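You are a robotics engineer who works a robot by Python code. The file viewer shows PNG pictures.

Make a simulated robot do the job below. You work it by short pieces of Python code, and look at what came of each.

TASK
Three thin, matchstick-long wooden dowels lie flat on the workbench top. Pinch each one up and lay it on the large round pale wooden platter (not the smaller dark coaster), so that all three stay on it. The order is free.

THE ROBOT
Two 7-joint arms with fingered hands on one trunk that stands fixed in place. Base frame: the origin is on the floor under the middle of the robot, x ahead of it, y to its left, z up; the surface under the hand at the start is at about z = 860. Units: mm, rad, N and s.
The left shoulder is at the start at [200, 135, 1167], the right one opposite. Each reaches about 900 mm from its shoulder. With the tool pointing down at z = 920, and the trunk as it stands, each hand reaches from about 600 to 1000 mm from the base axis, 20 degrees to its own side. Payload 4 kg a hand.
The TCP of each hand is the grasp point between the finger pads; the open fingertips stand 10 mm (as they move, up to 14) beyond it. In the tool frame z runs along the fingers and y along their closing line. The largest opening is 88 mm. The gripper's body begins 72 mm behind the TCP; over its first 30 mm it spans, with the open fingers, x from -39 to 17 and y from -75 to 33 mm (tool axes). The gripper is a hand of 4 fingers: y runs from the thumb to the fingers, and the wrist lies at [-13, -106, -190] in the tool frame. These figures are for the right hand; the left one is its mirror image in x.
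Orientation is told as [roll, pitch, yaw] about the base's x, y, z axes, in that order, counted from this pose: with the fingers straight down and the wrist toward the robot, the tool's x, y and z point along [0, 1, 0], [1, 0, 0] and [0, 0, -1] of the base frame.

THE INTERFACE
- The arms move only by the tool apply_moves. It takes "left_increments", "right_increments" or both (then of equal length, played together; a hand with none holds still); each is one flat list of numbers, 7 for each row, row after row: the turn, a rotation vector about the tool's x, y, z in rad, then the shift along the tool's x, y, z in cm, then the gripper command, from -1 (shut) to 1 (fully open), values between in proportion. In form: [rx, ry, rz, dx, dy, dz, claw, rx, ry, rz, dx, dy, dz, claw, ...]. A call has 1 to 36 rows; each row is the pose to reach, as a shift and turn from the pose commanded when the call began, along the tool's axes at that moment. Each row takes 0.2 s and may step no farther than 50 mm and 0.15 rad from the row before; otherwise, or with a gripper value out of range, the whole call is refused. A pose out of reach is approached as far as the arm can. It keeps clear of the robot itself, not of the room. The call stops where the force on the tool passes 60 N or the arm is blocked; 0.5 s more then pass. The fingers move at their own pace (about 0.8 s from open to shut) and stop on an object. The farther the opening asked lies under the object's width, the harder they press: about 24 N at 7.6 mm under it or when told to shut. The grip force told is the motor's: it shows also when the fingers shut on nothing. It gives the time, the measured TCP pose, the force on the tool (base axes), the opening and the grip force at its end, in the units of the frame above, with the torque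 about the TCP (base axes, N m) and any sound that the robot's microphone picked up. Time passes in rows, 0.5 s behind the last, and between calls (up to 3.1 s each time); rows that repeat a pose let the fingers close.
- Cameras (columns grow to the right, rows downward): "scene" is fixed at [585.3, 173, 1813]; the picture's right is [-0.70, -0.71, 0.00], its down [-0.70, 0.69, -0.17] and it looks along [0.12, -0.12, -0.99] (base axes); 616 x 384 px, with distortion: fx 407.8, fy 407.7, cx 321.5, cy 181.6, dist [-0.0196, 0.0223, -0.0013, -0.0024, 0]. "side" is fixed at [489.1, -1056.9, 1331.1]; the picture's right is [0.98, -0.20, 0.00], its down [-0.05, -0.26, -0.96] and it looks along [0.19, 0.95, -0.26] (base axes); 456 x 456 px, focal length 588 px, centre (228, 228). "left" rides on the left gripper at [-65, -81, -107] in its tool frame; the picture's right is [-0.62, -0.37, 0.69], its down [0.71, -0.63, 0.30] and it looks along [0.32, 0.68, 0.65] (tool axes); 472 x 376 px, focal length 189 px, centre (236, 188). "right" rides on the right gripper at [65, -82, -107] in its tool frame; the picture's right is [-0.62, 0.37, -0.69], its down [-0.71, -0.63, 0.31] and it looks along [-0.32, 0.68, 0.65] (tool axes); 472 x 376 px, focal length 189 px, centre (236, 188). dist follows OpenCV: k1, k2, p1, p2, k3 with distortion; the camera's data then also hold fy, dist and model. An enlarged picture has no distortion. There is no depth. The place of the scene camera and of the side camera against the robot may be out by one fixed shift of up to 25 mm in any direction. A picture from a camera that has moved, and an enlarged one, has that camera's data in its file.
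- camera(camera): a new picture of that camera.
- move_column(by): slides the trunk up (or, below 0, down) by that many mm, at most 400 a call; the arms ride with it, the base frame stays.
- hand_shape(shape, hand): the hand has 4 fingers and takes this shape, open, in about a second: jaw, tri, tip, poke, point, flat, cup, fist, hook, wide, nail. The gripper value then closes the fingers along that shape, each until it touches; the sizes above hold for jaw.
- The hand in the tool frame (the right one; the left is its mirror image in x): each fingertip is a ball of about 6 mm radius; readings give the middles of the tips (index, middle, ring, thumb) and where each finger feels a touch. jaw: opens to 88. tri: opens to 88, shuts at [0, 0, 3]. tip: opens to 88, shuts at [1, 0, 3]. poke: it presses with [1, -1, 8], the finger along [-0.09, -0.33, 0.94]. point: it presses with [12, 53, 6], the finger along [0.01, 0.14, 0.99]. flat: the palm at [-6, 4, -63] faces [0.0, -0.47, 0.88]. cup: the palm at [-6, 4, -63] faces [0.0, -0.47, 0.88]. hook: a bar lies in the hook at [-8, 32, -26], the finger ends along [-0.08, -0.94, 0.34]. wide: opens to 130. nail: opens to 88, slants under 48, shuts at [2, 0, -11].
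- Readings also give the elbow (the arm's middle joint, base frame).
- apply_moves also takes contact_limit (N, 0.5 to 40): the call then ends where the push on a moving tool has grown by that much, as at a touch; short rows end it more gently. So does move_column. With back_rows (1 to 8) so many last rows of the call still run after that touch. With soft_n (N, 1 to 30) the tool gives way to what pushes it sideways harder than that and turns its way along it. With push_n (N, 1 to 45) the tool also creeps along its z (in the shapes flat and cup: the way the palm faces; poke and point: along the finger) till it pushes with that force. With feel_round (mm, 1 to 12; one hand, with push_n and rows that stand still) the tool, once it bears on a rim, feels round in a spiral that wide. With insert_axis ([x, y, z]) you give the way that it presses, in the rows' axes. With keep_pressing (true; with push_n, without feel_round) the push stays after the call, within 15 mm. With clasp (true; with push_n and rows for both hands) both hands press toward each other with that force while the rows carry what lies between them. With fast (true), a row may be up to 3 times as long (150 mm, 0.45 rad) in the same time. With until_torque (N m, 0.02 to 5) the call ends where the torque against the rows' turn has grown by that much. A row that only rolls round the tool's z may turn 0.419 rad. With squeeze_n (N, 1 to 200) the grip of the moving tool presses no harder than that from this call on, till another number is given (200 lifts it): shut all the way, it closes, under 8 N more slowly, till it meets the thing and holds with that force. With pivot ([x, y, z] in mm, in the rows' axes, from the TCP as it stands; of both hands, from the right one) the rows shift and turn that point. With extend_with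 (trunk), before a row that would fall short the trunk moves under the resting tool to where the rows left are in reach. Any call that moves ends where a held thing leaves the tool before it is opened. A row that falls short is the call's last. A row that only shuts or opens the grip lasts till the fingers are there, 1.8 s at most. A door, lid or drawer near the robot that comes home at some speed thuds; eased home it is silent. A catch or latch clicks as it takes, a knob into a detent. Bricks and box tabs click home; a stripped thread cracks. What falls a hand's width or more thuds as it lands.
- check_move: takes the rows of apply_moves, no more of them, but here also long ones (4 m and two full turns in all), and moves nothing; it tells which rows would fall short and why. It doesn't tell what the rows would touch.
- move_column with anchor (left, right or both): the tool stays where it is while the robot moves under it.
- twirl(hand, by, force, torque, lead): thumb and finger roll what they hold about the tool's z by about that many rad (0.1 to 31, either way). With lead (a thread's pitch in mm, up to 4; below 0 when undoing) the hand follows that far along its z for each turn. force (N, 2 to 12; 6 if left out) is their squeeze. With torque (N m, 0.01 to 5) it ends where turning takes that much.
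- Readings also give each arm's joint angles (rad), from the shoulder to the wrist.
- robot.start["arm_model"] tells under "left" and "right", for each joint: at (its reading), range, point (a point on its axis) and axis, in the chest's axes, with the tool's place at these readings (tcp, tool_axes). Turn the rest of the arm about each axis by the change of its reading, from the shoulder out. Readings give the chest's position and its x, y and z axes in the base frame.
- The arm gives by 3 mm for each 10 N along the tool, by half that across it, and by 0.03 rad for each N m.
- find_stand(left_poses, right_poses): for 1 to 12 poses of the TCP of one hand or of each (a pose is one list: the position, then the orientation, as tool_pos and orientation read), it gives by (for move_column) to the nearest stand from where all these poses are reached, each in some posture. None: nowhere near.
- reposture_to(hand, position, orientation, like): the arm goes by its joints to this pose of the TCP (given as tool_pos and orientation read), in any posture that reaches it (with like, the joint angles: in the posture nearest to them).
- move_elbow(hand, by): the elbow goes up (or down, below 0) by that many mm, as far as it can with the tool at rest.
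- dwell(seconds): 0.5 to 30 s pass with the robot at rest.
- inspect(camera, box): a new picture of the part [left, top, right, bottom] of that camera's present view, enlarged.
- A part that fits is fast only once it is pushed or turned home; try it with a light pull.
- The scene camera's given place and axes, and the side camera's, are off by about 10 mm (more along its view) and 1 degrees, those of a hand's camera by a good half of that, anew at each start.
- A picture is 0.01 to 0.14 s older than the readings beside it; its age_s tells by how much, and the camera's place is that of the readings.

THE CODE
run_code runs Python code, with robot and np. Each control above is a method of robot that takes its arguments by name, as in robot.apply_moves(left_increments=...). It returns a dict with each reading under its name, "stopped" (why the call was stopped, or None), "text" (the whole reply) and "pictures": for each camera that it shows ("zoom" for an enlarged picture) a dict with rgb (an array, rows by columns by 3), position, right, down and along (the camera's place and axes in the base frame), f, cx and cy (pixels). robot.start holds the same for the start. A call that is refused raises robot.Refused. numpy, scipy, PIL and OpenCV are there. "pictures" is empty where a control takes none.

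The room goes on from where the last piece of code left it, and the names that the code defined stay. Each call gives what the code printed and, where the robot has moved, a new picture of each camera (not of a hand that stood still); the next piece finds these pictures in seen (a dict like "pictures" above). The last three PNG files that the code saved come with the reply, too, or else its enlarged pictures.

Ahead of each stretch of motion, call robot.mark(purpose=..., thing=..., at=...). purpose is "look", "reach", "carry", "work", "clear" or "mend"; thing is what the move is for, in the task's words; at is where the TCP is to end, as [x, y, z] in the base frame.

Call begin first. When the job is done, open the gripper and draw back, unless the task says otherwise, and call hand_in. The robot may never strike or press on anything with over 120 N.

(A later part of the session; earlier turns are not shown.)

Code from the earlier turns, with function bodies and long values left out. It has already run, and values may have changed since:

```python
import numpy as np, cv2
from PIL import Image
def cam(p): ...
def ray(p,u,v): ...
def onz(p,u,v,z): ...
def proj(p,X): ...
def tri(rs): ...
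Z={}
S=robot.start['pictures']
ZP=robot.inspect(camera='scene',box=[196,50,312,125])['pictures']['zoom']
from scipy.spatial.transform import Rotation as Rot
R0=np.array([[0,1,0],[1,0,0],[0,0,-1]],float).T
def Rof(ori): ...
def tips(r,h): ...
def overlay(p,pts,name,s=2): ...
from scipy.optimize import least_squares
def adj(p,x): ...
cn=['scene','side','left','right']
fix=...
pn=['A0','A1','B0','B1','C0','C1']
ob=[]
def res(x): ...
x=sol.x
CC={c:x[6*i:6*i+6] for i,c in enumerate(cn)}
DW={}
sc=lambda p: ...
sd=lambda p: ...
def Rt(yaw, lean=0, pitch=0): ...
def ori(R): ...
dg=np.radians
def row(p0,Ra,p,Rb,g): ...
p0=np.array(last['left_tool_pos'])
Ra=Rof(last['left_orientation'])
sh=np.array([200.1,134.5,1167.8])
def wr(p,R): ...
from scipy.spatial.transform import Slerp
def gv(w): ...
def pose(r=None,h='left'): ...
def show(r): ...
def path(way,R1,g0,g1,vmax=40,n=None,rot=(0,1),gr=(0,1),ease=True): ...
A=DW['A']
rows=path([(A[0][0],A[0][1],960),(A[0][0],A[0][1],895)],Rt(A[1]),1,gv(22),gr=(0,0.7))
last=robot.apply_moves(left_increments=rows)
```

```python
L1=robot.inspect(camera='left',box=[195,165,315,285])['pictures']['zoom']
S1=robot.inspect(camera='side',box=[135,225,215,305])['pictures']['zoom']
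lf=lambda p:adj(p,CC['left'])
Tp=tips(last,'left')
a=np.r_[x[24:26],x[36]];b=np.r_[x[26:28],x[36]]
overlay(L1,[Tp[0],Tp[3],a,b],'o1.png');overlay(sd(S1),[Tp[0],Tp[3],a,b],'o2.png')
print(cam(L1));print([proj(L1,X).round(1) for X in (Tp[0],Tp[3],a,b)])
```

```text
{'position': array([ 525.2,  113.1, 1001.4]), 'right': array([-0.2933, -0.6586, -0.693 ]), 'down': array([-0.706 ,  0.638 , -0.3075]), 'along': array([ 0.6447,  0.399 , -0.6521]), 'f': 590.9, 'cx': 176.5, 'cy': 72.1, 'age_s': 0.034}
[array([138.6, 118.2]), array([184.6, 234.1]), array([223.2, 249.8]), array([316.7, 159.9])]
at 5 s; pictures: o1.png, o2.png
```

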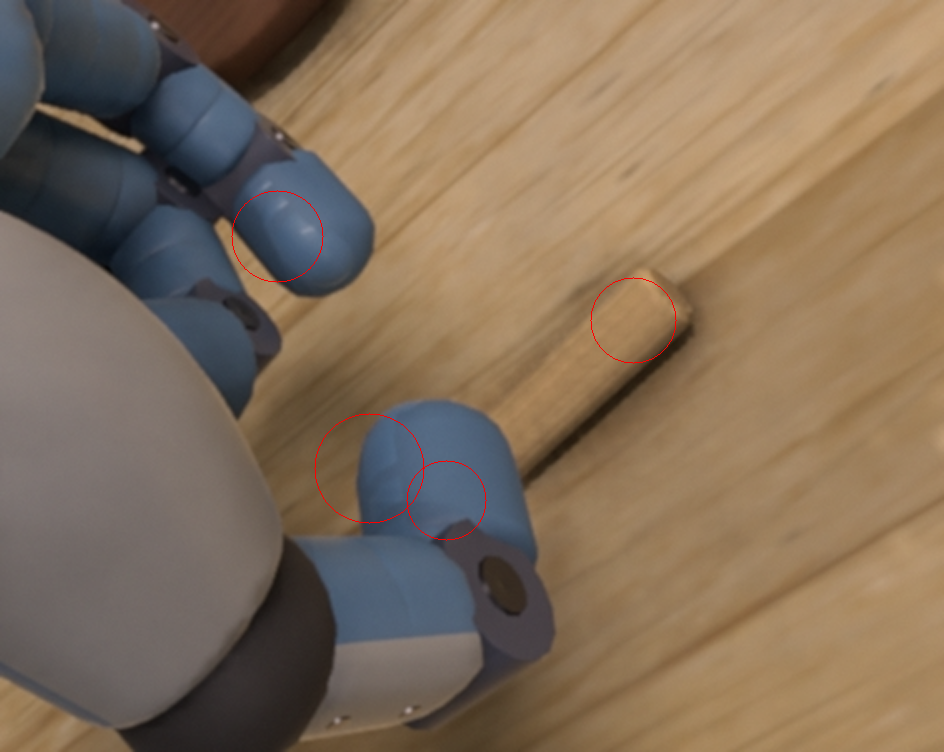

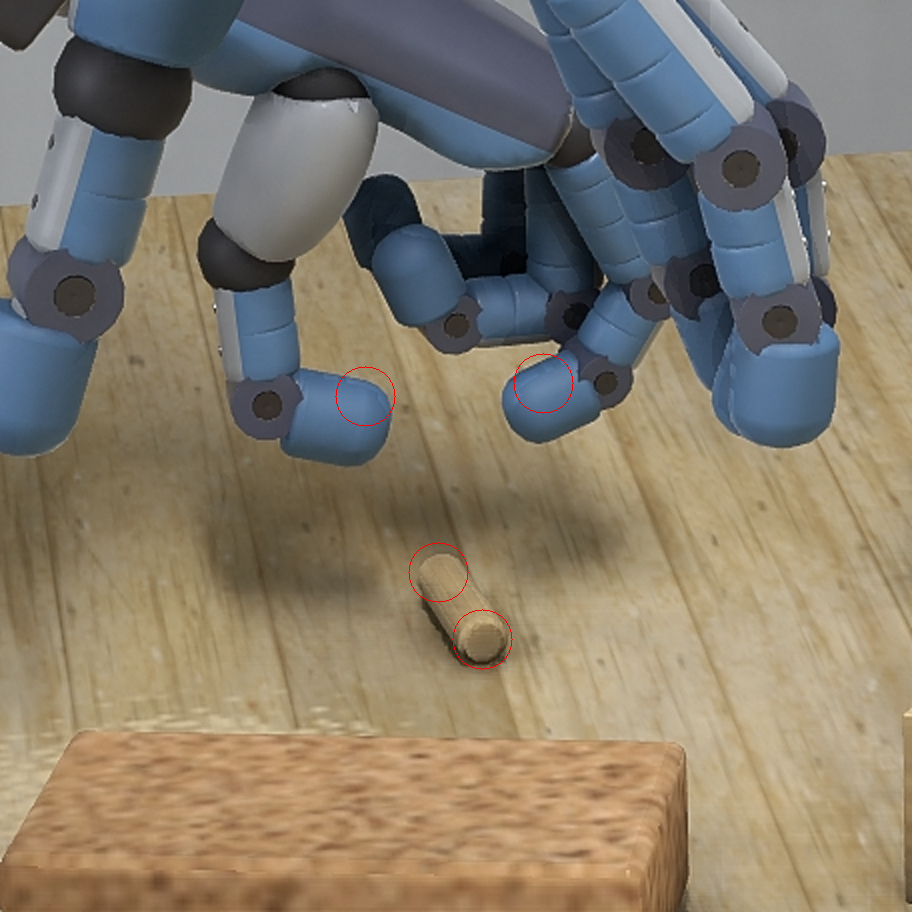

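```python
p0,Ra=pose()
rows=path([(599.6,188.0,866)],Rt(A[1]),gv(22),gv(22),n=4)
last=robot.apply_moves(left_increments=rows);show(last)
last=robot.apply_moves(left_increments=[0,0,0,0,0,0,gv(22)]*5,push_n=3);show(last)
L1=robot.inspect(camera='left',box=[195,165,315,285])['pictures']['zoom']
S1=robot.inspect(camera='side',box=[135,225,215,305])['pictures']['zoom']
```

```text
t 6.1 stopped None
  tool_pos [598.4, 188.3, 864.6]
  orientation [0.003, 0.002, 0.122]
  wrist_force [0.2, 1.1, -0.4]
  gripper_width 22.0
  finger_force 0.1
  fingertips [[-3.2, 17.7, -10.2], [6.9, -2.8, -39.3], [20.7, -6.0, -46.3], [-1.6, -17.5, -11.1]]
  joint angles [-0.476, 0.644, -0.747, 2.47, 2.506, 0.623, -2.372]
  elbow [423.3, 50.4, 1336.4]
  tips base [[616.4, 187.2, 874.8], [594.9, 194.7, 903.9], [590.0, 208.0, 911.0], [581.3, 184.6, 875.7]]
  | left joints allow a turn about the tool's z of: [4.189, -5.934]
  | trunk travel left (down, up): [-522.0, 248.0]
t 7.5 stopped None
  tool_pos [600.3, 188.3, 860.5]
  orientation [0.003, 0.002, 0.122]
  wrist_force [-0.2, -0.2, 0.5]
  gripper_width 22.0
  finger_force 0.1
  fingertips [[-3.2, 17.7, -10.2], [6.9, -2.8, -39.3], [20.7, -6.0, -46.3], [-1.6, -17.5, -11.1]]
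  joint angles [-0.473, 0.667, -0.745, 2.468, 2.515, 0.644, -2.375]
  elbow [426.1, 46.2, 1332.7]
  tips base [[618.3, 187.2, 870.7], [596.8, 194.7, 899.8], [591.9, 208.0, 906.9], [583.2, 184.6, 871.6]]
  | left joints allow a turn about the tool's z of: [4.189, -5.934]
  | trunk travel left (down, up): [-522.0, 248.0]
at 8 s; pictures: scene, left, side, 106_zoom.png, 107_zoom.png
```

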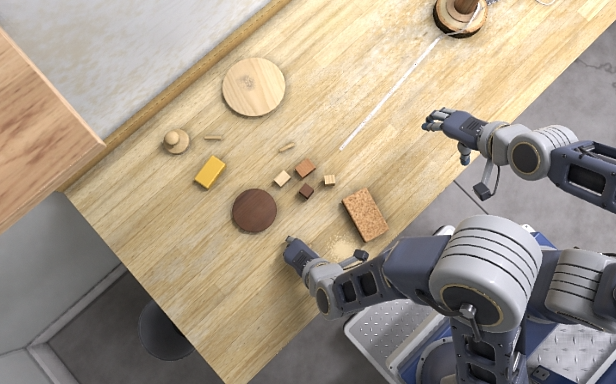

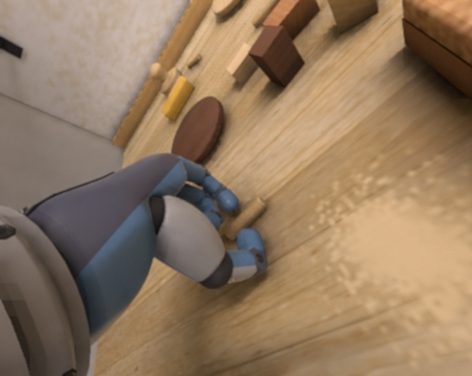

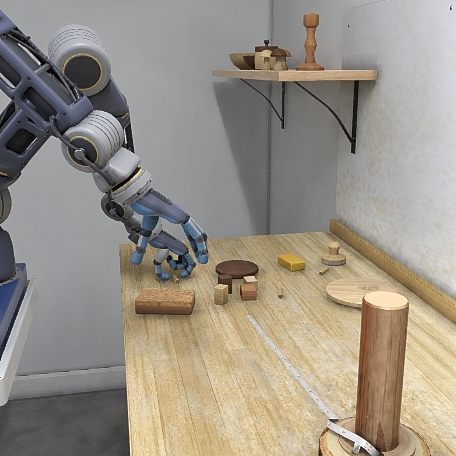

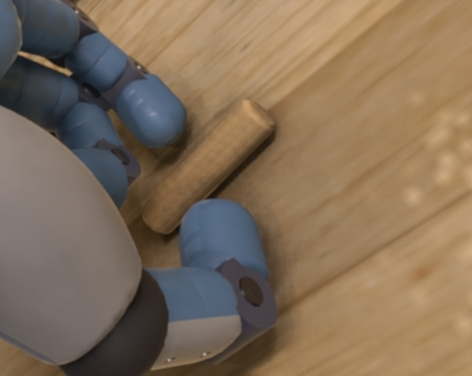

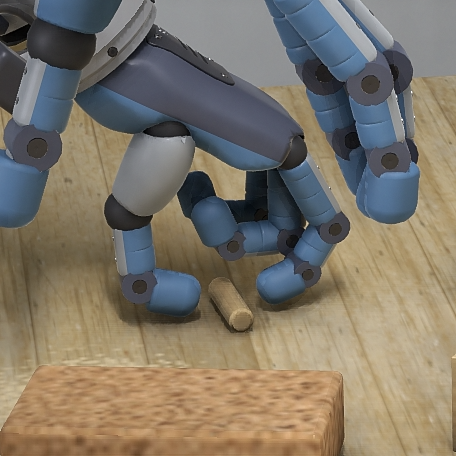

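```python
last=robot.apply_moves(left_increments=[0,0,0,0,0,0,gv(22)]*5,push_n=3);show(last)
if last['left_wrist_force'][2]>1.5:
    last=robot.apply_moves(left_increments=[0,0,0,0,0,0,-1]*2,push_n=3,squeeze_n=5);show(last)
L1=robot.inspect(camera='left',box=[195,165,315,285])['pictures']['zoom']
S1=robot.inspect(camera='side',box=[135,225,215,305])['pictures']['zoom']
```

```text
t 8.9 stopped None
  tool_pos [598.8, 189.1, 856.1]
  orientation [0.003, 0.002, 0.122]
  wrist_force [-0.5, 0.8, 0.0]
  gripper_width 22.0
  finger_force 0.0
  fingertips [[-3.2, 17.7, -10.2], [6.9, -2.8, -39.3], [20.7, -6.0, -46.3], [-1.6, -17.5, -11.1]]
  joint angles [-0.473, 0.686, -0.744, 2.468, 2.527, 0.66, -2.377]
  elbow [434.3, 44.8, 1331.0]
  tips base [[616.8, 188.0, 866.3], [595.3, 195.5, 895.4], [590.4, 208.8, 902.5], [581.7, 185.4, 867.2]]
  | left_touch: [[-5.4, 14.3, -4.0], -, -, -]
  | left joints allow a turn about the tool's z of: [4.189, -5.934]
  | trunk travel left (down, up): [-522.0, 248.0]
at 9 s; pictures: scene, left, side, 110_zoom.png, 111_zoom.png
```

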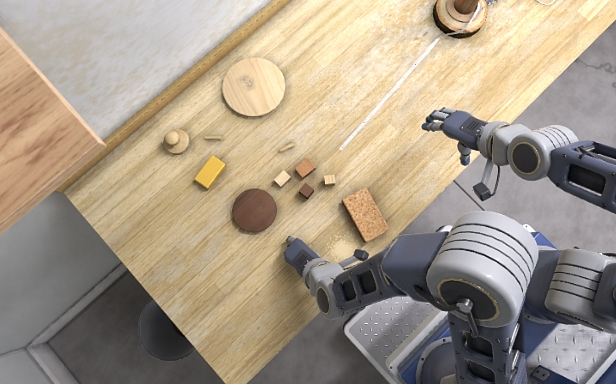

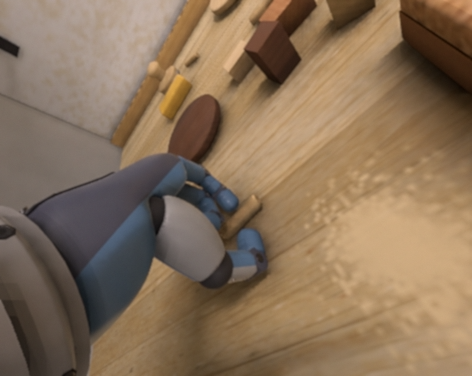

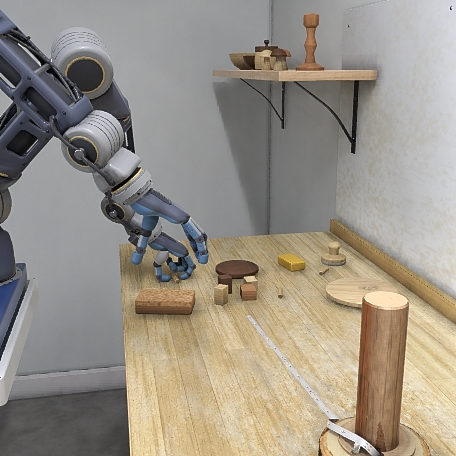

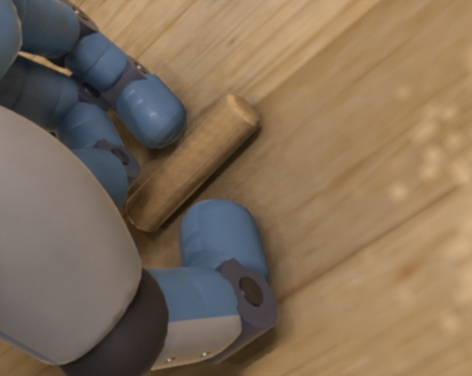

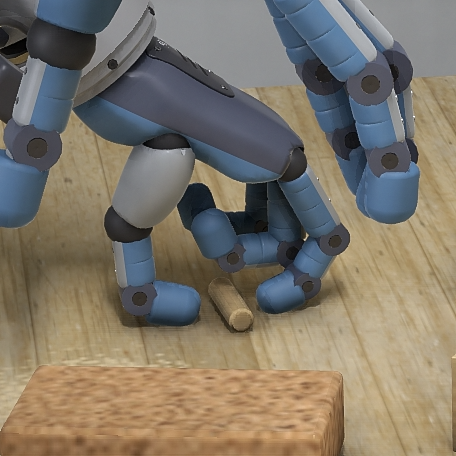

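```python
last=robot.apply_moves(left_increments=[0,0,0,0,0,0,gv(22)]*2+[0,0,0,0,0,0,-1]*2,push_n=3,squeeze_n=5);show(last)
if 5<last['left_gripper_width']<14:
    robot.mark(purpose='carry',thing='first wooden dowel to the pale platter',at=[968.,45.,872.])
    last=robot.apply_moves(left_increments=sum([[0,0,0,0,0,-0.8*i,-1] for i in range(1,5)],[]));show(last)
L1=robot.inspect(camera='left',box=[195,165,315,285])['pictures']['zoom']
S1=robot.inspect(camera='side',box=[135,225,215,305])['pictures']['zoom']
```

```text
t 10.2 stopped None
  tool_pos [600.3, 189.2, 854.3]
  orientation [0.003, 0.0, 0.122]
  wrist_force [1.5, -0.1, 2.4]
  gripper_width 9.0
  finger_force 2.1
  fingertips [[-3.2, 6.2, -10.1], [6.9, -2.8, -39.3], [20.7, -6.0, -46.3], [-1.1, -14.2, -11.2]]
  joint angles [-0.471, 0.689, -0.744, 2.466, 2.527, 0.663, -2.375]
  elbow [434.8, 45.2, 1328.6]
  tips base [[606.8, 186.7, 864.4], [596.7, 195.6, 893.6], [591.8, 208.9, 900.7], [586.3, 186.3, 865.5]]
  | left_touch: [[-5.4, 4.6, -5.2], -, -, [-2.6, -8.4, -9.9]]
  | left joints allow a turn about the tool's z of: [4.189, -5.934]
  | trunk travel left (down, up): [-522.0, 248.0]
t 11.4 stopped None
  tool_pos [600.2, 188.5, 886.5]
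  orientation [0.003, 0.002, 0.122]
  wrist_force [0.0, 1.4, 0.2]
  gripper_width 5.1
  finger_force 5.2
  fingertips [[-3.2, 6.5, -10.7], [7.1, -3.5, -46.5], [21.2, -5.7, -52.2], [-1.7, -12.2, -11.3]]
  joint angles [-0.494, 0.569, -0.771, 2.468, 2.449, 0.557, -2.344]
  elbow [404.5, 55.1, 1355.2]
  tips base [[607.1, 186.1, 897.2], [596.0, 195.0, 933.0], [592.1, 208.7, 938.8], [588.3, 185.3, 897.8]]
  | left_touch: [[-3.4, 2.1, -10.0], -, -, [-1.9, -7.1, -11.5]]
  | left joints allow a turn about the tool's z of: [4.189, -5.934]
  | trunk travel left (down, up): [-522.0, 248.0]
at 11 s; pictures: scene, left, side, 115_zoom.png, 116_zoom.png
```

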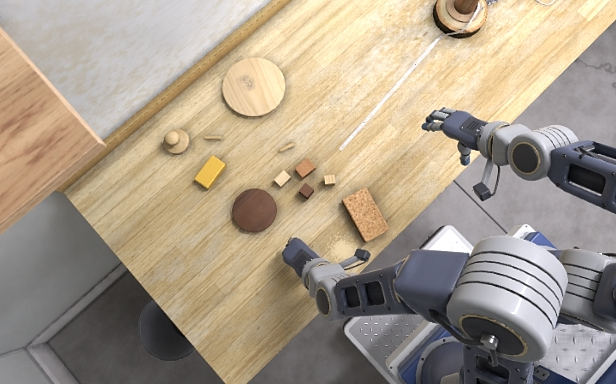

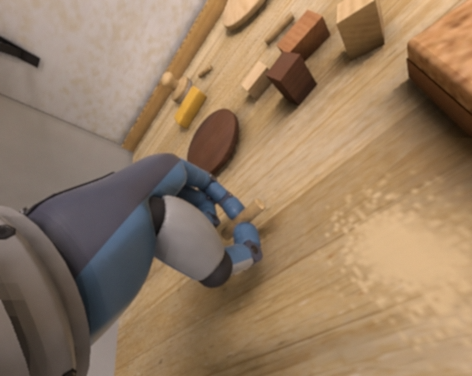

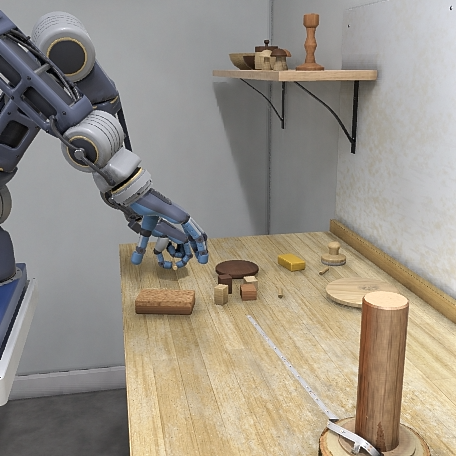

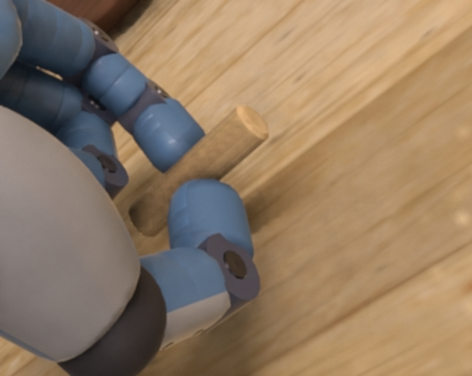

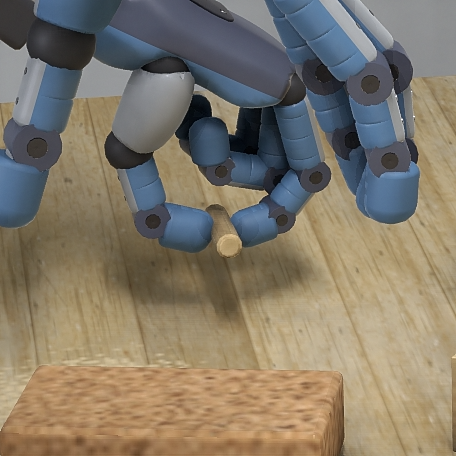

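```python
PC=np.array([968.,10.]);yawP=dg(-10);u_=np.array([np.cos(yawP),np.sin(yawP)]);v_=np.array([-np.sin(yawP),np.cos(yawP)])
P2=PC-31*v_-3*u_;t2=P2+2.5*u_+2.6*v_
rows=path([(605,186,975),(t2[0]-20,t2[1]+10,985),(*t2,890)],Rt(yawP),-1,-1,vmax=42)
print(len(rows)//7,robot.check_move(left_increments=rows)['text'])
p0,Ra=pose();print([(p0+Ra@np.array(r[3:6])*10).round(0).tolist() for r in np.array(rows).reshape(-1,7)])
chk=robot.check_move(left_increments=rows)['text']
if chk.startswith('every row'):
    robot.mark(purpose='carry',thing='first wooden dowel to the pale platter',at=[float(t2[0]),float(t2[1]),870.])
    last=robot.apply_moves(left_increments=rows);show(last)
    L1=robot.inspect(camera='left',box=[150,110,370,290])['pictures']['zoom']
    S1=robot.inspect(camera='side',box=[310,235,400,325])['pictures']['zoom']
    C1=robot.inspect(camera='scene',box=[196,50,312,125])['pictures']['zoom']
```

```text
18 every row is in reach
left fingertips at the last pose, as now bent (base frame): [[967.0, -23.0, 900.0], [960.0, -11.0, 936.0], [959.0, 3.0, 942.0], [949.0, -19.0, 901.0]]
[[601.0, 188.0, 890.0], [604.0, 187.0, 900.0], [613.0, 181.0, 913.0], [630.0, 172.0, 926.0], [653.0, 159.0, 936.0], [680.0, 143.0, 945.0], [712.0, 125.0, 952.0], [745.0, 106.0, 956.0], [780.0, 86.0, 957.0], [815.0, 66.0, 956.0], [849.0, 46.0, 953.0], [880.0, 29.0, 947.0], [908.0, 13.0, 939.0], [931.0, -0.0, 928.0], [948.0, -10.0, 915.0], [958.0, -15.0, 903.0], [962.0, -17.0, 893.0], [963.0, -18.0, 890.0]]
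t 15.7 stopped None
  tool_pos [960.6, -18.9, 888.1]
  orientation [-0.001, -0.002, -0.175]
  wrist_force [-0.1, 0.3, -0.8]
  gripper_width 5.0
  finger_force 5.0
  fingertips [[-3.2, 6.5, -10.7], [7.1, -3.5, -46.5], [21.0, -4.7, -52.7], [-1.7, -12.2, -11.3]]
  joint angles [0.024, 1.332, 0.778, 0.641, 2.143, -0.723, -2.777]
  elbow [556.7, 118.4, 1126.1]
  tips base [[966.4, -23.2, 898.8], [958.3, -11.2, 934.6], [959.5, 2.7, 940.8], [948.3, -18.4, 899.4]]
  | left_touch: [[-3.0, 3.1, -9.8], -, -, [-2.2, -6.7, -11.4]]
  | left joints allow a turn about the tool's z of: [0.0, -0.524]
  | trunk travel left (down, up): [-522.0, 248.0]
at 16 s; pictures: scene, left, side, 121_zoom.png, 122_zoom.png, 123_zoom.png
```

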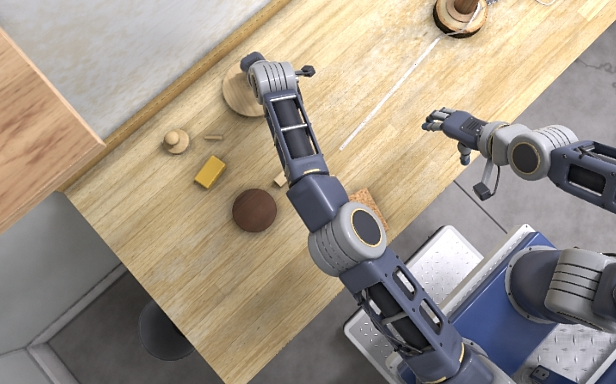

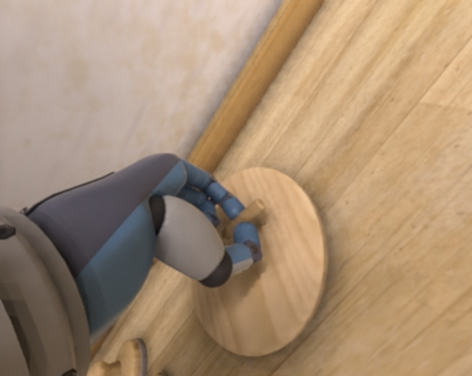

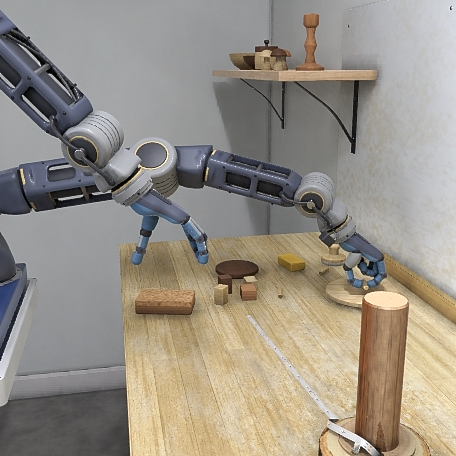

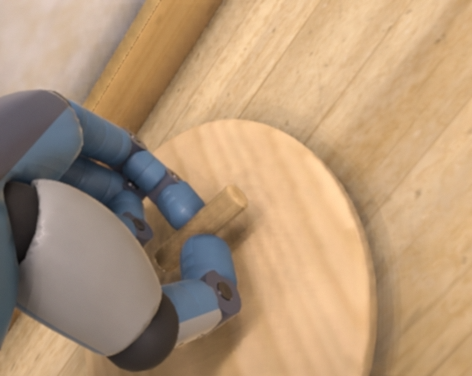

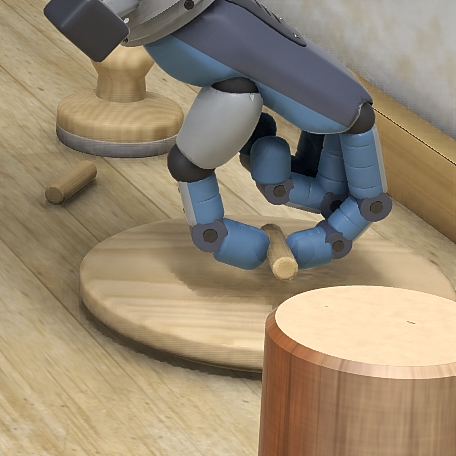

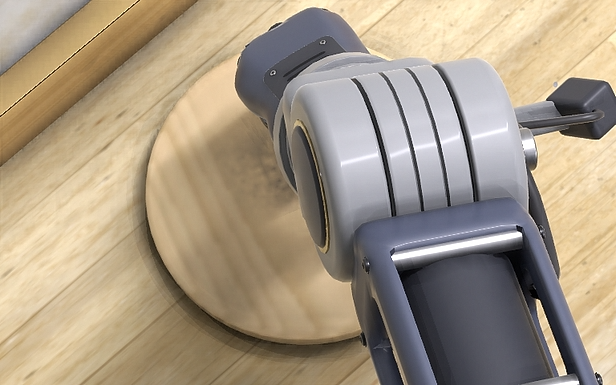

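```python
Lp=seen['left']
def circ(pts):
    A_=np.c_[2*pts[:,:2],np.ones(len(pts))];s=np.linalg.lstsq(A_,(pts[:,:2]**2).sum(1),rcond=None)[0]
    r=np.sqrt(s[2]+s[0]**2+s[1]**2);return s[:2].round(1),r.round(1),np.std(np.linalg.norm(pts[:,:2]-s[:2],axis=1)).round(2)
e=[(260,167),(230,176),(290,178),(314,208),(325,250),(318,295),(295,335),(255,356),(215,340),(196,310)]
for z in(870,874,878): print(z,circ(np.array([onz(Lp,*q,z) for q in e])))
th=np.linspace(0,2*np.pi,40)
im=cv2.resize(np.ascontiguousarray(Lp['rgb']),None,fx=2,fy=2,interpolation=cv2.INTER_CUBIC)
for t in th:
    q=(proj(Lp,[968+75*np.cos(t),10+75*np.sin(t),875])+.5)*2-.5;cv2.circle(im,(int(q[0]),int(q[1])),2,(255,0,0),-1)
Image.fromarray(im).save('o1.png')
print(robot.check_move(left_increments=path([(961.5,-18.5,862)],Rt(yawP),-1,-1,n=5))['text'])
```

```text
870 (array([965.3,   4.6]), np.float64(74.9), np.float64(0.41))
874 (array([962.3,   2.3]), np.float64(72.5), np.float64(0.39))
878 (array([ 9.592e+02, -1.000e-01]), np.float64(70.1), np.float64(0.38))
every row is in reach
left fingertips at the last pose, as now bent (base frame): [[968.0, -22.0, 874.0], [961.0, -11.0, 910.0], [961.0, 3.0, 916.0], [950.0, -18.0, 875.0]]
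at 16 s; pictures: scene, side, o1.png
```

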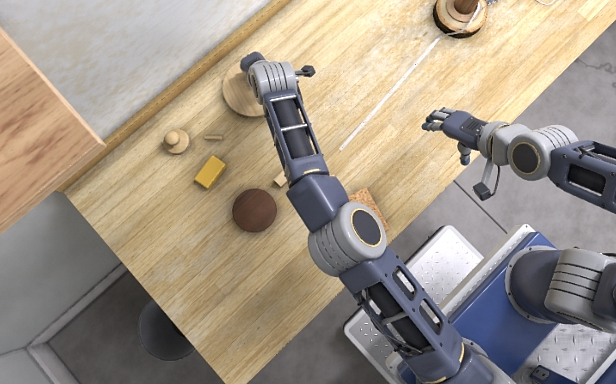

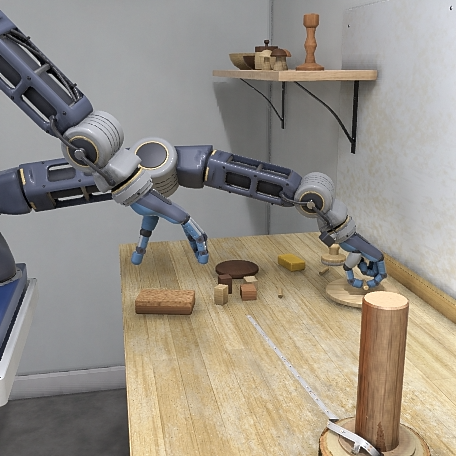

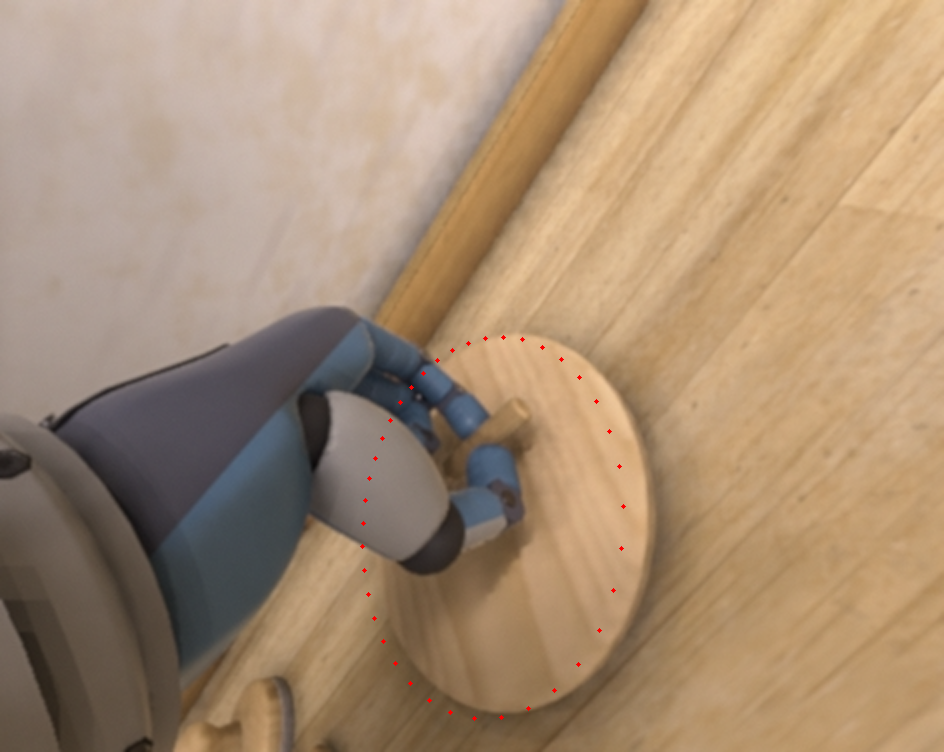

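```python
p0,Ra=pose()
rows=sum([row(p0,Ra,(p0[0],p0[1]-1*min(1,i/2),z),Ra,-1) for i,z in enumerate([884,879,875,872,870,868,866,864,862])],[])
last=robot.apply_moves(left_increments=[float(a) for a in rows],contact_limit=2.5);show(last)
L1=robot.inspect(camera='left',box=[195,165,315,285])['pictures']['zoom']
S1=robot.inspect(camera='side',box=[310,235,400,325])['pictures']['zoom']
```

```text
t 17.7 stopped stopped in row 7 (left hand): the force on the tool changed by as much as was asked; the commanded pose now lies on the row's line, as far along as the tool got
  tool_pos [962.6, -19.3, 870.9]
  orientation [-0.001, -0.002, -0.175]
  wrist_force [0.5, -0.4, 1.3]
  gripper_width 5.4
  finger_force 4.9
  fingertips [[-3.2, 6.5, -10.7], [7.1, -3.5, -46.5], [21.0, -4.7, -52.7], [-1.7, -12.2, -11.3]]
  joint angles [0.021, 1.36, 0.771, 0.635, 2.128, -0.7, -2.765]
  elbow [556.7, 116.4, 1114.4]
  tips base [[968.4, -23.6, 881.6], [960.3, -11.6, 917.4], [961.5, 2.3, 923.6], [950.3, -18.8, 882.2]]
  | left_touch: [[-2.8, 3.5, -10.1], -, -, [-1.5, -8.0, -11.7]]
  | left joints allow a turn about the tool's z of: [0.0, -0.524]
  | trunk travel left (down, up): [-522.0, 248.0]
  | stopped in row 7 (left hand): the force on the tool changed by as much as was asked; the commanded pose now lies on the row's line, as far along as the tool got
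at 18 s; pictures: scene, left, side, 128_zoom.png, 129_zoom.png
```

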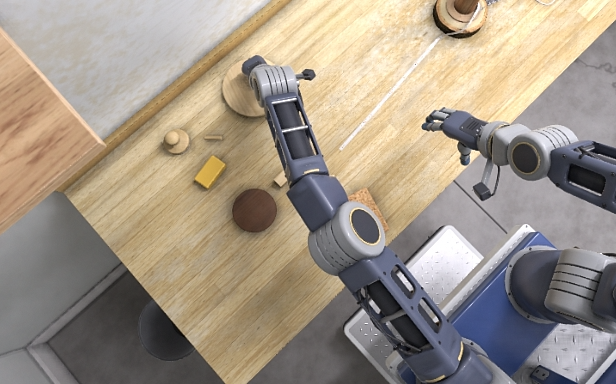

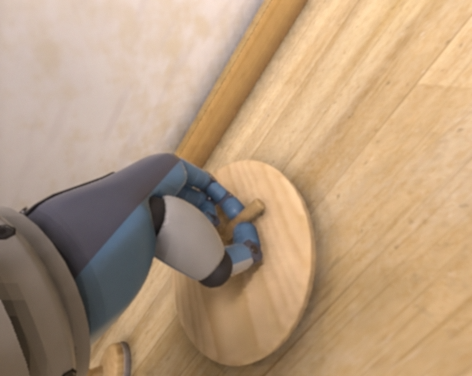

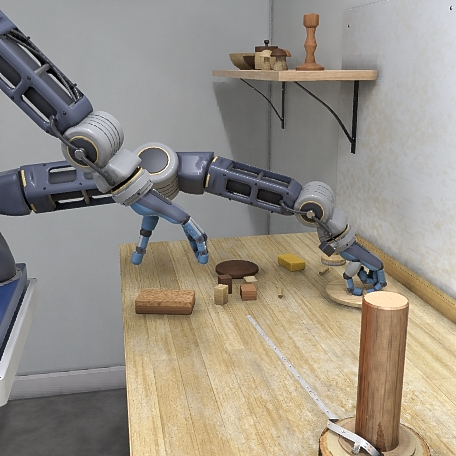

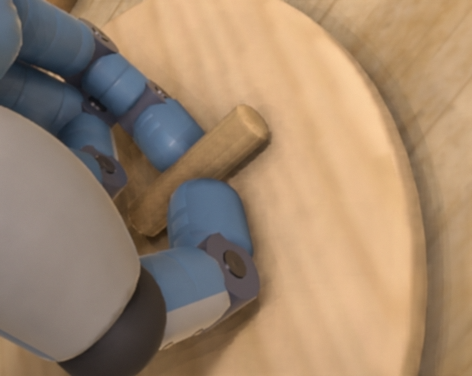

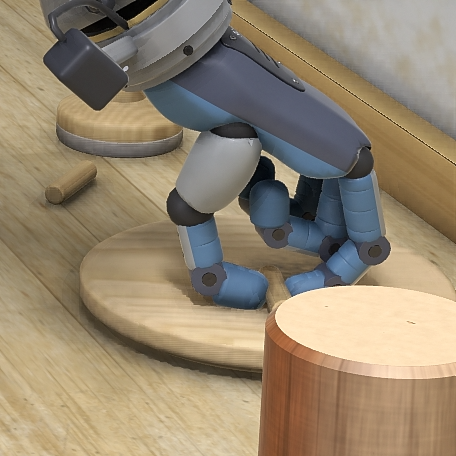

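```python
p0,Ra=pose()
robot.mark(purpose='clear',thing='first wooden dowel on the platter',at=[float(p0[0]),float(p0[1]),900.])
rows=[0,0,0,0,0,0,gv(13)]+[0,0,0,0,0,0,gv(22)]+[0,0,0,0,0,0,gv(22)]+sum([[0,0,0,0,0,-d,gv(22)] for d in(0.5,1.6,2.8)],[])
last=robot.apply_moves(left_increments=rows);show(last)
L1=robot.inspect(camera='left',box=[195,165,315,285])['pictures']['zoom']
S1=robot.inspect(camera='side',box=[310,235,400,325])['pictures']['zoom']
import os,glob
print(sorted(os.listdir('.'))[-40:])
```

```text
t 19.9 stopped None
  tool_pos [961.6, -20.4, 898.7]
  orientation [-0.001, -0.002, -0.175]
  wrist_force [-0.6, 0.0, 0.1]
  gripper_width 21.7
  finger_force 0.1
  fingertips [[-1.7, 17.7, -9.6], [6.5, -2.7, -39.1], [20.9, -5.5, -46.6], [-1.3, -17.6, -11.1]]
  joint angles [0.026, 1.321, 0.794, 0.637, 2.135, -0.742, -2.779]
  elbow [554.6, 117.9, 1132.7]
  tips base [[978.7, -25.1, 908.3], [960.0, -13.5, 937.8], [959.7, 1.2, 945.3], [944.0, -18.6, 909.8]]
  | left joints allow a turn about the tool's z of: [0.0, -0.524]
  | trunk travel left (down, up): [-522.0, 248.0]
['.link', '.mark', '.new', '.shown', 'now.json', 'o1.png', 'o2.png', 'o3.png', 'pics', 'printed.txt']
at 20 s; pictures: scene, left, side, 132_zoom.png, 133_zoom.png
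```

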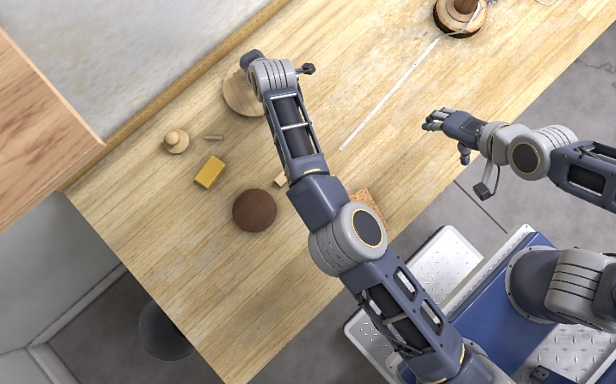

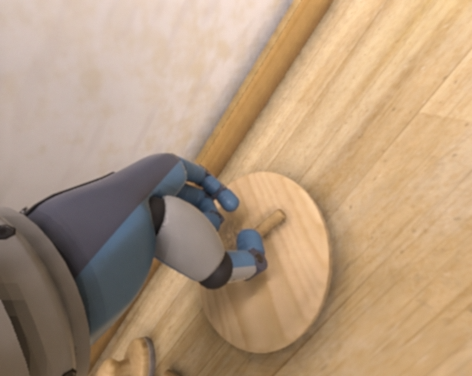

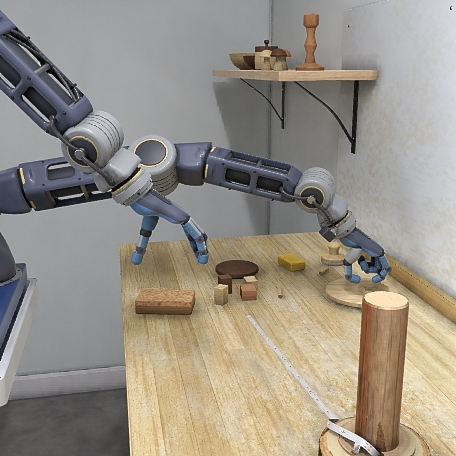

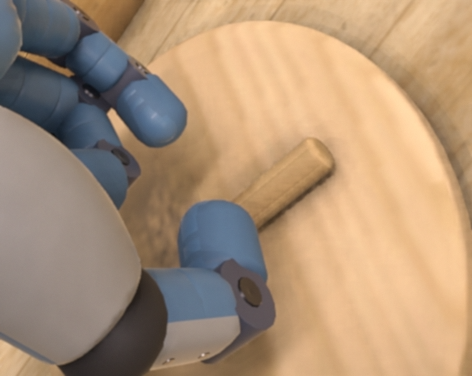

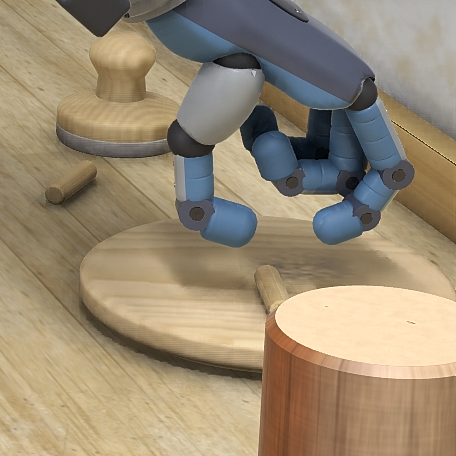

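```python
pn_,Rn_=pose()
offL=Rn_.T@(L1['position']-pn_);axL={k:Rn_.T@L1[k] for k in('right','down','along')};print(offL)
def handcam(p,o,intr):
    R=Rof(o);q={k:intr[k] for k in('f','cx','cy')};q['position']=np.array(p)+R@offL
    for k in axL:q[k]=R@axL[k]
    return q
def adjL(p,xm):
    M=np.array([p['right'],p['down'],p['along']]).T@np.array([axL['right'],axL['down'],axL['along']])  # tool->base
    return adj(p,np.r_[M@xm[:3],M@xm[3:]])
SA=robot.inspect(camera='side',box=[135,225,215,305])['pictures']['zoom'];SB=S1
h1=handcam((599.2,188.4,895.7),(-0.002,-0.005,0.115),L1);h2=handcam((600.3,188.3,860.5),(0.003,0.002,0.122),L1);h3=handcam((598.8,189.1,856.1),(0.003,0.002,0.122),L1)
ob2=ob+[('left',h1,'A1',(333,149),3),('left',h2,'A1',(257,116),3),('left',h2,'A0',(157,216),5),('left',h3,'A1',(244,111),3),('left',h3,'A0',(141,215),5)]
held=[((600.2,188.5,886.5),(0.003,0.002,0.122),SA,(229,246)),((960.6,-18.9,888.1),(-0.001,-0.002,-0.175),SB,(284,268))]
rimS=[(307,38),(467,190),(146,195),(305,339),(420,80),(190,90),(200,300),(425,295)]
def AD(c,p,C): return adjL(p,C[c]) if c=='left' else adj(p,C[c])
def res2(x):
    C={c:x[6*i:6*i+6] for i,c in enumerate(cn)};P={n:np.r_[x[24+2*i:26+2*i],865] for i,n in enumerate(pn)}
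    H=x[36:39];pc=x[39:41];pr=x[41];r=[]
    for c,p,X,u,s in fix: r+=list((proj(AD(c,p,C),X)-u)/(s*1.5))
    for c,p,n,u,s in ob2: r+=list((proj(AD(c,p,C),P[n])-u)/s)
    for p,o,cm,u in held: r+=list((proj(adj(cm,C['side']),np.array(p)+Rof(o)@H)-u)/2)
    r+=list((proj(adjL(h1,C['left']),np.array((599.2,188.4,895.7))+Rof((-0.002,-0.005,0.115))@H)-(253,123))/2.5)
    r+=list((H-[-22.5,-2.4,-10.5])/[3,1.2,1.2])
    r+=[(np.linalg.norm(onz(adjL(Lp,C['left']),*q,875)[:2]-pc)-pr)/1.5 for q in e]
    r+=[(np.linalg.norm(onz(adj(ZP,C['scene']),*q,875)[:2]-pc)-pr)/1.0 for q in rimS]
    for c in cn:
        sp,sr=(14,0.012) if c in('scene','side') else (4,0.008)
        r+=list(C[c][:3]/sp)+list(C[c][3:]/sr)
    return np.array(r)
sol=least_squares(res2,np.r_[x[:36],-22,-2.4,-10.5,966,8,75],x_scale='jac');x2=sol.x
print(sol.cost,np.abs(sol.fun).max())
CC={c:x2[6*i:6*i+6] for i,c in enumerate(cn)}
for c in cn: print(c,CC[c][:3].round(1),np.degrees(CC[c][3:]).round(2))
print(x2[36:].round(1),np.sqrt(np.diag(np.linalg.inv(sol.jac.T@sol.jac)))[24:].round(1))
for k,n in enumerate('ABC'):
    a,b=x2[24+4*k:26+4*k],x2[26+4*k:28+4*k];d=b-a
    DW[n]=((a+b)/2,np.arctan2(d[1],d[0])+np.pi/2);print(n,DW[n][0].round(1),np.degrees(DW[n][1]).round(1),np.linalg.norm(d).round(1))
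lf=lambda p:adjL(p,CC['left'])
print('first dowel ends',onz(lf(L1),320,157,880),onz(sd(S1),265,274,880))
p0,Ra=pose()
for lean in(0,3,5,7):
    R=Rt(DW['C'][1],dg(lean));t=np.r_[DW['C'][0],865]-R@[-2.2,0,-9]
    print(lean,t.round(1),np.linalg.norm(wr(t,R)-sh+[0,0,100]).round(1),robot.check_move(left_increments=row(p0,Ra,t+[0,0,35],R,gv(22))+row(p0,Ra,t-[0,0,4],R,gv(22)))['text'])
```

```text
[ -66.50885536  -81.2681968  -107.69629681]
21.35152402254666 1.5968473749394576
scene [-10.   -4.  -17.4] [-0.75 -0.01  0.93]
side [ -7.9   3.4 -16.9] [0.2  0.33 0.55]
left [ 3.6 -0.6 -4.4] [-0.11 -0.19  0.01]
right [-0.8 -2.6 -0.6] [-0.18  0.03 -0.16]
[-22.2  -4.1  -9.6 965.4   7.5  74.5] [1.  1.6 1.  1.5 1.1 1.6 1.1 1.6 1.5 1.9 1.4 1.8 1.5 0.9 0.6 1.3 1.5 0.4]
A [600.3 186.3] 6.3 39.3
B [804.6  51.7] -16.0 39.1
C [940.6 162.4] -42.0 41.2
first dowel ends [952.4873491  -40.36516441 880.        ] [ 9.62671604e+02 -3.84670827e-01  8.80000000e+02]
0 [942.1 164.  856. ] 681.2 left hand would fall short: row 1, 2 (row 1: joint 7 at its end (1 is at the shoulder); short by 125.0 mm and 0.384 rad; another posture of the arm reaches the last pose; with extend_with the robot looks for a place from which the rows are in reach)
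left fingertips at the last pose, as now bent (base frame): [[953.0, 152.0, 863.0], [944.0, 172.0, 893.0], [952.0, 184.0, 899.0], [929.0, 175.0, 864.0]]
3 [942.4 164.4 856.1] 673.8 left hand would fall short: row 1, 2 (row 1: joint 7 at its end (1 is at the shoulder); short by 123.0 mm and 0.367 rad; another posture of the arm reaches the last pose; with extend_with the robot looks for a place from which the rows are in reach)
left fingertips at the last pose, as now bent (base frame): [[953.0, 152.0, 863.0], [943.0, 171.0, 893.0], [950.0, 183.0, 900.0], [929.0, 175.0, 864.0]]
5 [942.6 164.6 856.2] 668.9 left hand would fall short: row 1, 2 (row 1: joint 7 at its end (1 is at the shoulder); short by 122.0 mm and 0.367 rad; another posture of the arm reaches the last pose; with extend_with the robot looks for a place from which the rows are in reach)
left fingertips at the last pose, as now bent (base frame): [[953.0, 152.0, 863.0], [943.0, 170.0, 893.0], [949.0, 182.0, 900.0], [928.0, 175.0, 864.0]]
7 [942.8 164.8 856.3] 664.1 left hand would fall short: row 1, 2 (row 1: joint 7 at its end (1 is at the shoulder); short by 121.0 mm and 0.367 rad; another posture of the arm reaches the last pose; with extend_with the robot looks for a place from which the rows are in reach)
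left fingertips at the last pose, as now bent (base frame): [[953.0, 152.0, 863.0], [942.0, 169.0, 893.0], [949.0, 181.0, 901.0], [928.0, 175.0, 864.0]]
at 20 s; pictures: scene, side, 135_zoom.png
```

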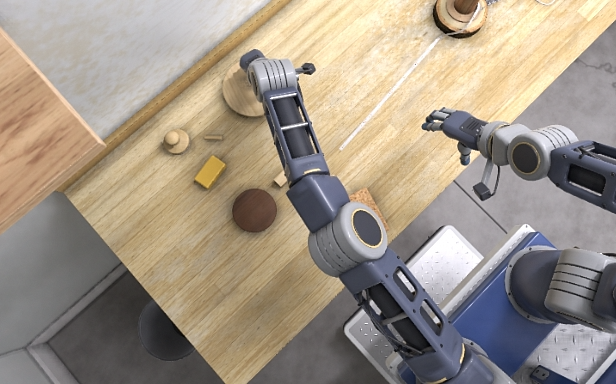

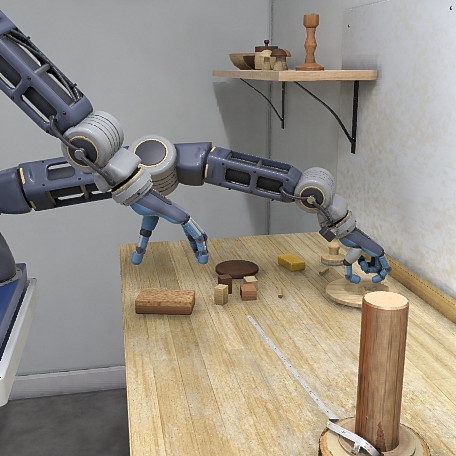

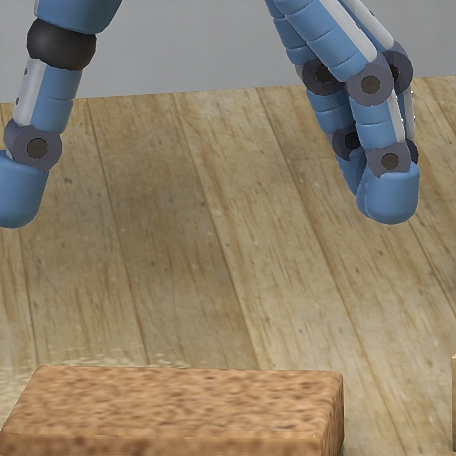

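```python
M=robot.start['arm_model']['left'];q_at=np.array(M['at']);PT=np.array(M['point']);AX=np.array(M['axis']);AX/=np.linalg.norm(AX,axis=1)[:,None];RG=np.array(M['range'])
def fk(q,r=None,full=False):
    r=r or last;c=np.array(r['chest position']);Cx=np.array(r['chest axes']).T
    R=np.eye(3);t=np.zeros(3);js=[]
    for i in range(7):
        js.append(c+Cx@(R@PT[i]+t))
        Ri=Rot.from_rotvec(AX[i]*(q[i]-q_at[i])).as_matrix();ti=PT[i]-Ri@PT[i]
        t=R@ti+t;R=R@Ri
    p=c+Cx@(R@np.array(M['tcp'])+t);Rr=Cx@R@np.array(M['tool_axes']).T
    return (p,Rr,js) if full else (p,Rr)
q0=np.array(last['left_joint angles']);print(fk(q0)[0],last['left_tool_pos'],last['chest position'])
def ik(p,R,like,w=np.ones(7)):
    def f(q):
        a,b=fk(q);return np.r_[(a-p),300*Rot.from_matrix(b@R.T).as_rotvec(),0.5*w*(q-like)]
    s=least_squares(f,np.clip(like,RG[:,0]+.02,RG[:,1]-.02),bounds=(RG[:,0]+.01,RG[:,1]-.01));return s.x,np.linalg.norm(s.fun[:6])
RB=Rt(DW['B'][1]);tB=np.r_[DW['B'][0],865]-RB@[-2.0,0,-9]
RC=Rt(DW['C'][1],dg(5));tC=np.r_[DW['C'][0],865]-RC@[-2.0,0,-9]
flip=q0+[0,0,0,0,-np.pi,-2*q0[5],np.pi]
print('flip',flip.round(2))
for nm,(p,R) in dict(B=(tB+[0,0,60],RB),C=(tC+[0,0,40],RC)).items():
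    for like in (q0,flip,np.r_[0,1.0,0,1.2,0,0.5,0],np.r_[0.3,1.2,1.2,1.2,-1,0.5,0],np.r_[-0.3,1.2,-0.7,1.2,1,0.5,-0.5],np.r_[-0.3,1.2,-1.2,1.2,2.1,0.5,-1.5]):
        q,e_=ik(p,R,like);print(nm,q.round(2),round(e_,2),'elbow',fk(q,full=True)[2][3].round(0))
def sweep(qa,qb,n=11):
    for s in np.linspace(0,1,n):
        p,R,js=fk(qa+(qb-qa)*s,full=True)
        print(round(s,1),p.round(0),'z',R[:,2].round(2),'cam',(p+R@offL).round(0),'elbow',js[3].round(0))
qB,_=ik(tB+[0,0,60],RB,flip);sweep(q0,qB)
print('ledge',[onz(sc(S['scene']),u,v,z).round(0) for u,v,z in[(200,72,860),(200,58,900),(120,137,860)]])
```

```text
[960.29153709 -19.91912903 900.46094707] [961.6, -20.4, 898.7] [201.7, -0.4, 1065.8]
flip [ 0.03  1.32  0.79  0.64 -1.01  0.74  0.36]
B [ 0.28  0.78  0.52  1.68  2.1  -0.21 -2.46] 0.0 elbow [ 470.  192. 1301.]
B [ 0.28  0.78  0.52  1.68 -1.04  0.21  0.68] 0.0 elbow [ 470.  192. 1301.]
B [ 0.09  0.72  0.23  1.68 -0.09  0.12 -0.15] 0.0 elbow [ 466.  149. 1312.]
B [ 0.25  0.77  0.48  1.68 -0.96  0.19  0.62] 0.01 elbow [ 470.  186. 1303.]
B [-0.14  0.71 -0.08  1.68  1.    0.2  -1.12] 0.01 elbow [ 462.  102. 1315.]
B [-0.74  1.02 -1.05  1.68  1.73  0.8  -1.38] 0.0 elbow [ 456.  -54. 1241.]
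C [ 0.65  1.34  1.23  1.3   1.57 -0.59 -2.99] 85.04 elbow [ 504.  320. 1136.]
C [ 0.43  1.42  1.2   0.65 -0.84  0.9  -0.73] 0.0 elbow [ 541.  253. 1105.]
C [ 0.28  1.26  0.45  0.65  0.07  0.8  -1.03] 0.0 elbow [ 545.  216. 1143.]
C [ 0.44  1.45  1.27  0.65 -0.93  0.92 -0.71] 0.0 elbow [ 540.  255. 1100.]
C [ 0.02  1.26 -0.43  0.65  1.06  0.95 -1.34] 0.0 elbow [ 554.  157. 1144.]
C [-0.14  1.42 -1.2   0.65  1.79  1.2  -1.38] 0.0 elbow [ 560.  120. 1105.]
0.0 [960. -20. 900.] z [ 0.  0. -1.] cam [ 868.  -71. 1008.] elbow [ 557.  117. 1130.]
0.1 [985.   3. 927.] z [ 0.17  0.06 -0.98] cam [ 883.  -64. 1015.] elbow [ 553.  127. 1149.]
0.2 [1003.   11.  959.] z [ 0.34  0.07 -0.94] cam [ 889.  -60. 1027.] elbow [ 548.  136. 1167.]
0.3 [1010.    4.  988.] z [ 0.47  0.03 -0.88] cam [ 885.  -60. 1041.] elbow [ 542.  145. 1185.]
0.4 [1004.  -12. 1008.] z [ 0.54 -0.06 -0.84] cam [ 869.  -62. 1052.] elbow [ 535.  154. 1203.]
0.5 [ 985.  -30. 1013.] z [ 0.54 -0.16 -0.83] cam [ 845.  -62. 1058.] elbow [ 527.  162. 1221.]
0.6 [ 954.  -42. 1003.] z [ 0.46 -0.23 -0.86] cam [ 815.  -57. 1057.] elbow [ 518.  169. 1238.]
0.7 [917. -40. 983.] z [ 0.34 -0.24 -0.91] cam [ 784.  -47. 1053.] elbow [ 507.  176. 1254.]
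0.8 [877. -23. 957.] z [ 0.21 -0.2  -0.96] cam [ 755.  -31. 1045.] elbow [ 496.  182. 1270.]
0.9 [839.  10. 933.] z [ 0.09 -0.11 -0.99] cam [ 730.  -11. 1035.] elbow [ 484.  188. 1286.]
1.0 [805.  54. 916.] z [-0. -0. -1.] cam [ 709.   12. 1024.] elbow [ 470.  192. 1301.]
ledge [array([1090.,   76.,  860.]), array([1095.,   57.,  900.]), array([1095.,  320.,  860.])]
at 20 s; pictures: none, as the robot has not moved
```

```python
uB=RB[:2,1];vB=RB[:2,0]
for nm,cs in dict(b2=[(433,257),(481,313),(401,376),(354,318)],b1=[(288,331),(331,372)]).items():
    for q in cs:
        X=onz(sc(Z['B']),*q,882);d=X[:2]-tB[:2];print(nm,X.round(1),'u',(d@uB).round(1),'v',(d@vB).round(1))
uC=RC[:2,1];vC=Rt(DW['C'][1])[:2,0]
for nm,cs,z in [('yellow',[(303,297),(388,353),(235,384)],880),('stamp',[(170,215),(150,165),(150,268)],876),('knob',[(105,190),(62,190)],915),('platter',[(460,42),(540,66)],875)]:
    for q in cs:
        X=onz(sc(Z['C']),*q,z);d=X[:2]-tC[:2];print(nm,X.round(1),'u',(d@uC).round(1),'v',(d@vC).round(1))
for j3 in(0.5,0.7,0.9):
    like=np.r_[0.35,0.8,j3,1.68,-1.2,0.3,0.8]
    for dz in(50,0):
        q,e_=ik(tB+[0,0,dz],RB,like,w=np.array([.1,.1,10,.1,.1,.1,.1]));print(j3,dz,q.round(2),round(e_,2))
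```

```text
b2 [748.8  35.4 882. ] u -49.2 v -33.1
b2 [720.3  37.1 882. ] u -77.1 v -39.3
b2 [723.4  75.9 882. ] u -84.7 v -1.1
b2 [752.1  73.5 882. ] u -56.5 v 4.5
b1 [765.7  95.2 882. ] u -49.4 v 29.0
b1 [742.8  94.1 882. ] u -71.1 v 21.7
yellow [904.5 190.9 880. ] u -46.0 v -5.8
yellow [865.6 181.8 880. ] u -68.8 v -38.5
yellow [896.5 231.9 880. ] u -79.3 v 19.4
stamp [965.8 206.9 876. ] u -11.0 v 47.2
stamp [986.4 199.5 876. ] u 9.2 v 55.4
stamp [955.  226.1 876. ] u -31.9 v 54.2
knob [973.1 216.5 915. ] u -12.1 v 59.2
knob [984. 228. 915.] u -11.7 v 75.1
platter [941.7  79.  875. ] u 56.6 v -64.0
platter [912.8  62.8 875. ] u 46.0 v -95.4
0.5 50 [ 0.27  0.79  0.5   1.68 -1.11  0.19  0.75] 0.0
0.5 0 [ 0.27  0.89  0.5   1.69 -1.66  0.18  1.26] 0.0
0.7 50 [ 0.39  0.85  0.7   1.68 -1.37  0.31  0.92] 0.0
0.7 0 [ 0.39  0.96  0.7   1.69 -1.71  0.32  1.2 ] 0.0
0.9 50 [ 0.51  0.95  0.9   1.68 -1.53  0.45  0.96] 0.0
0.9 0 [ 0.51  1.06  0.9   1.69 -1.77  0.47  1.13] 0.0
at 20 s; pictures: none, as the robot has not moved
```

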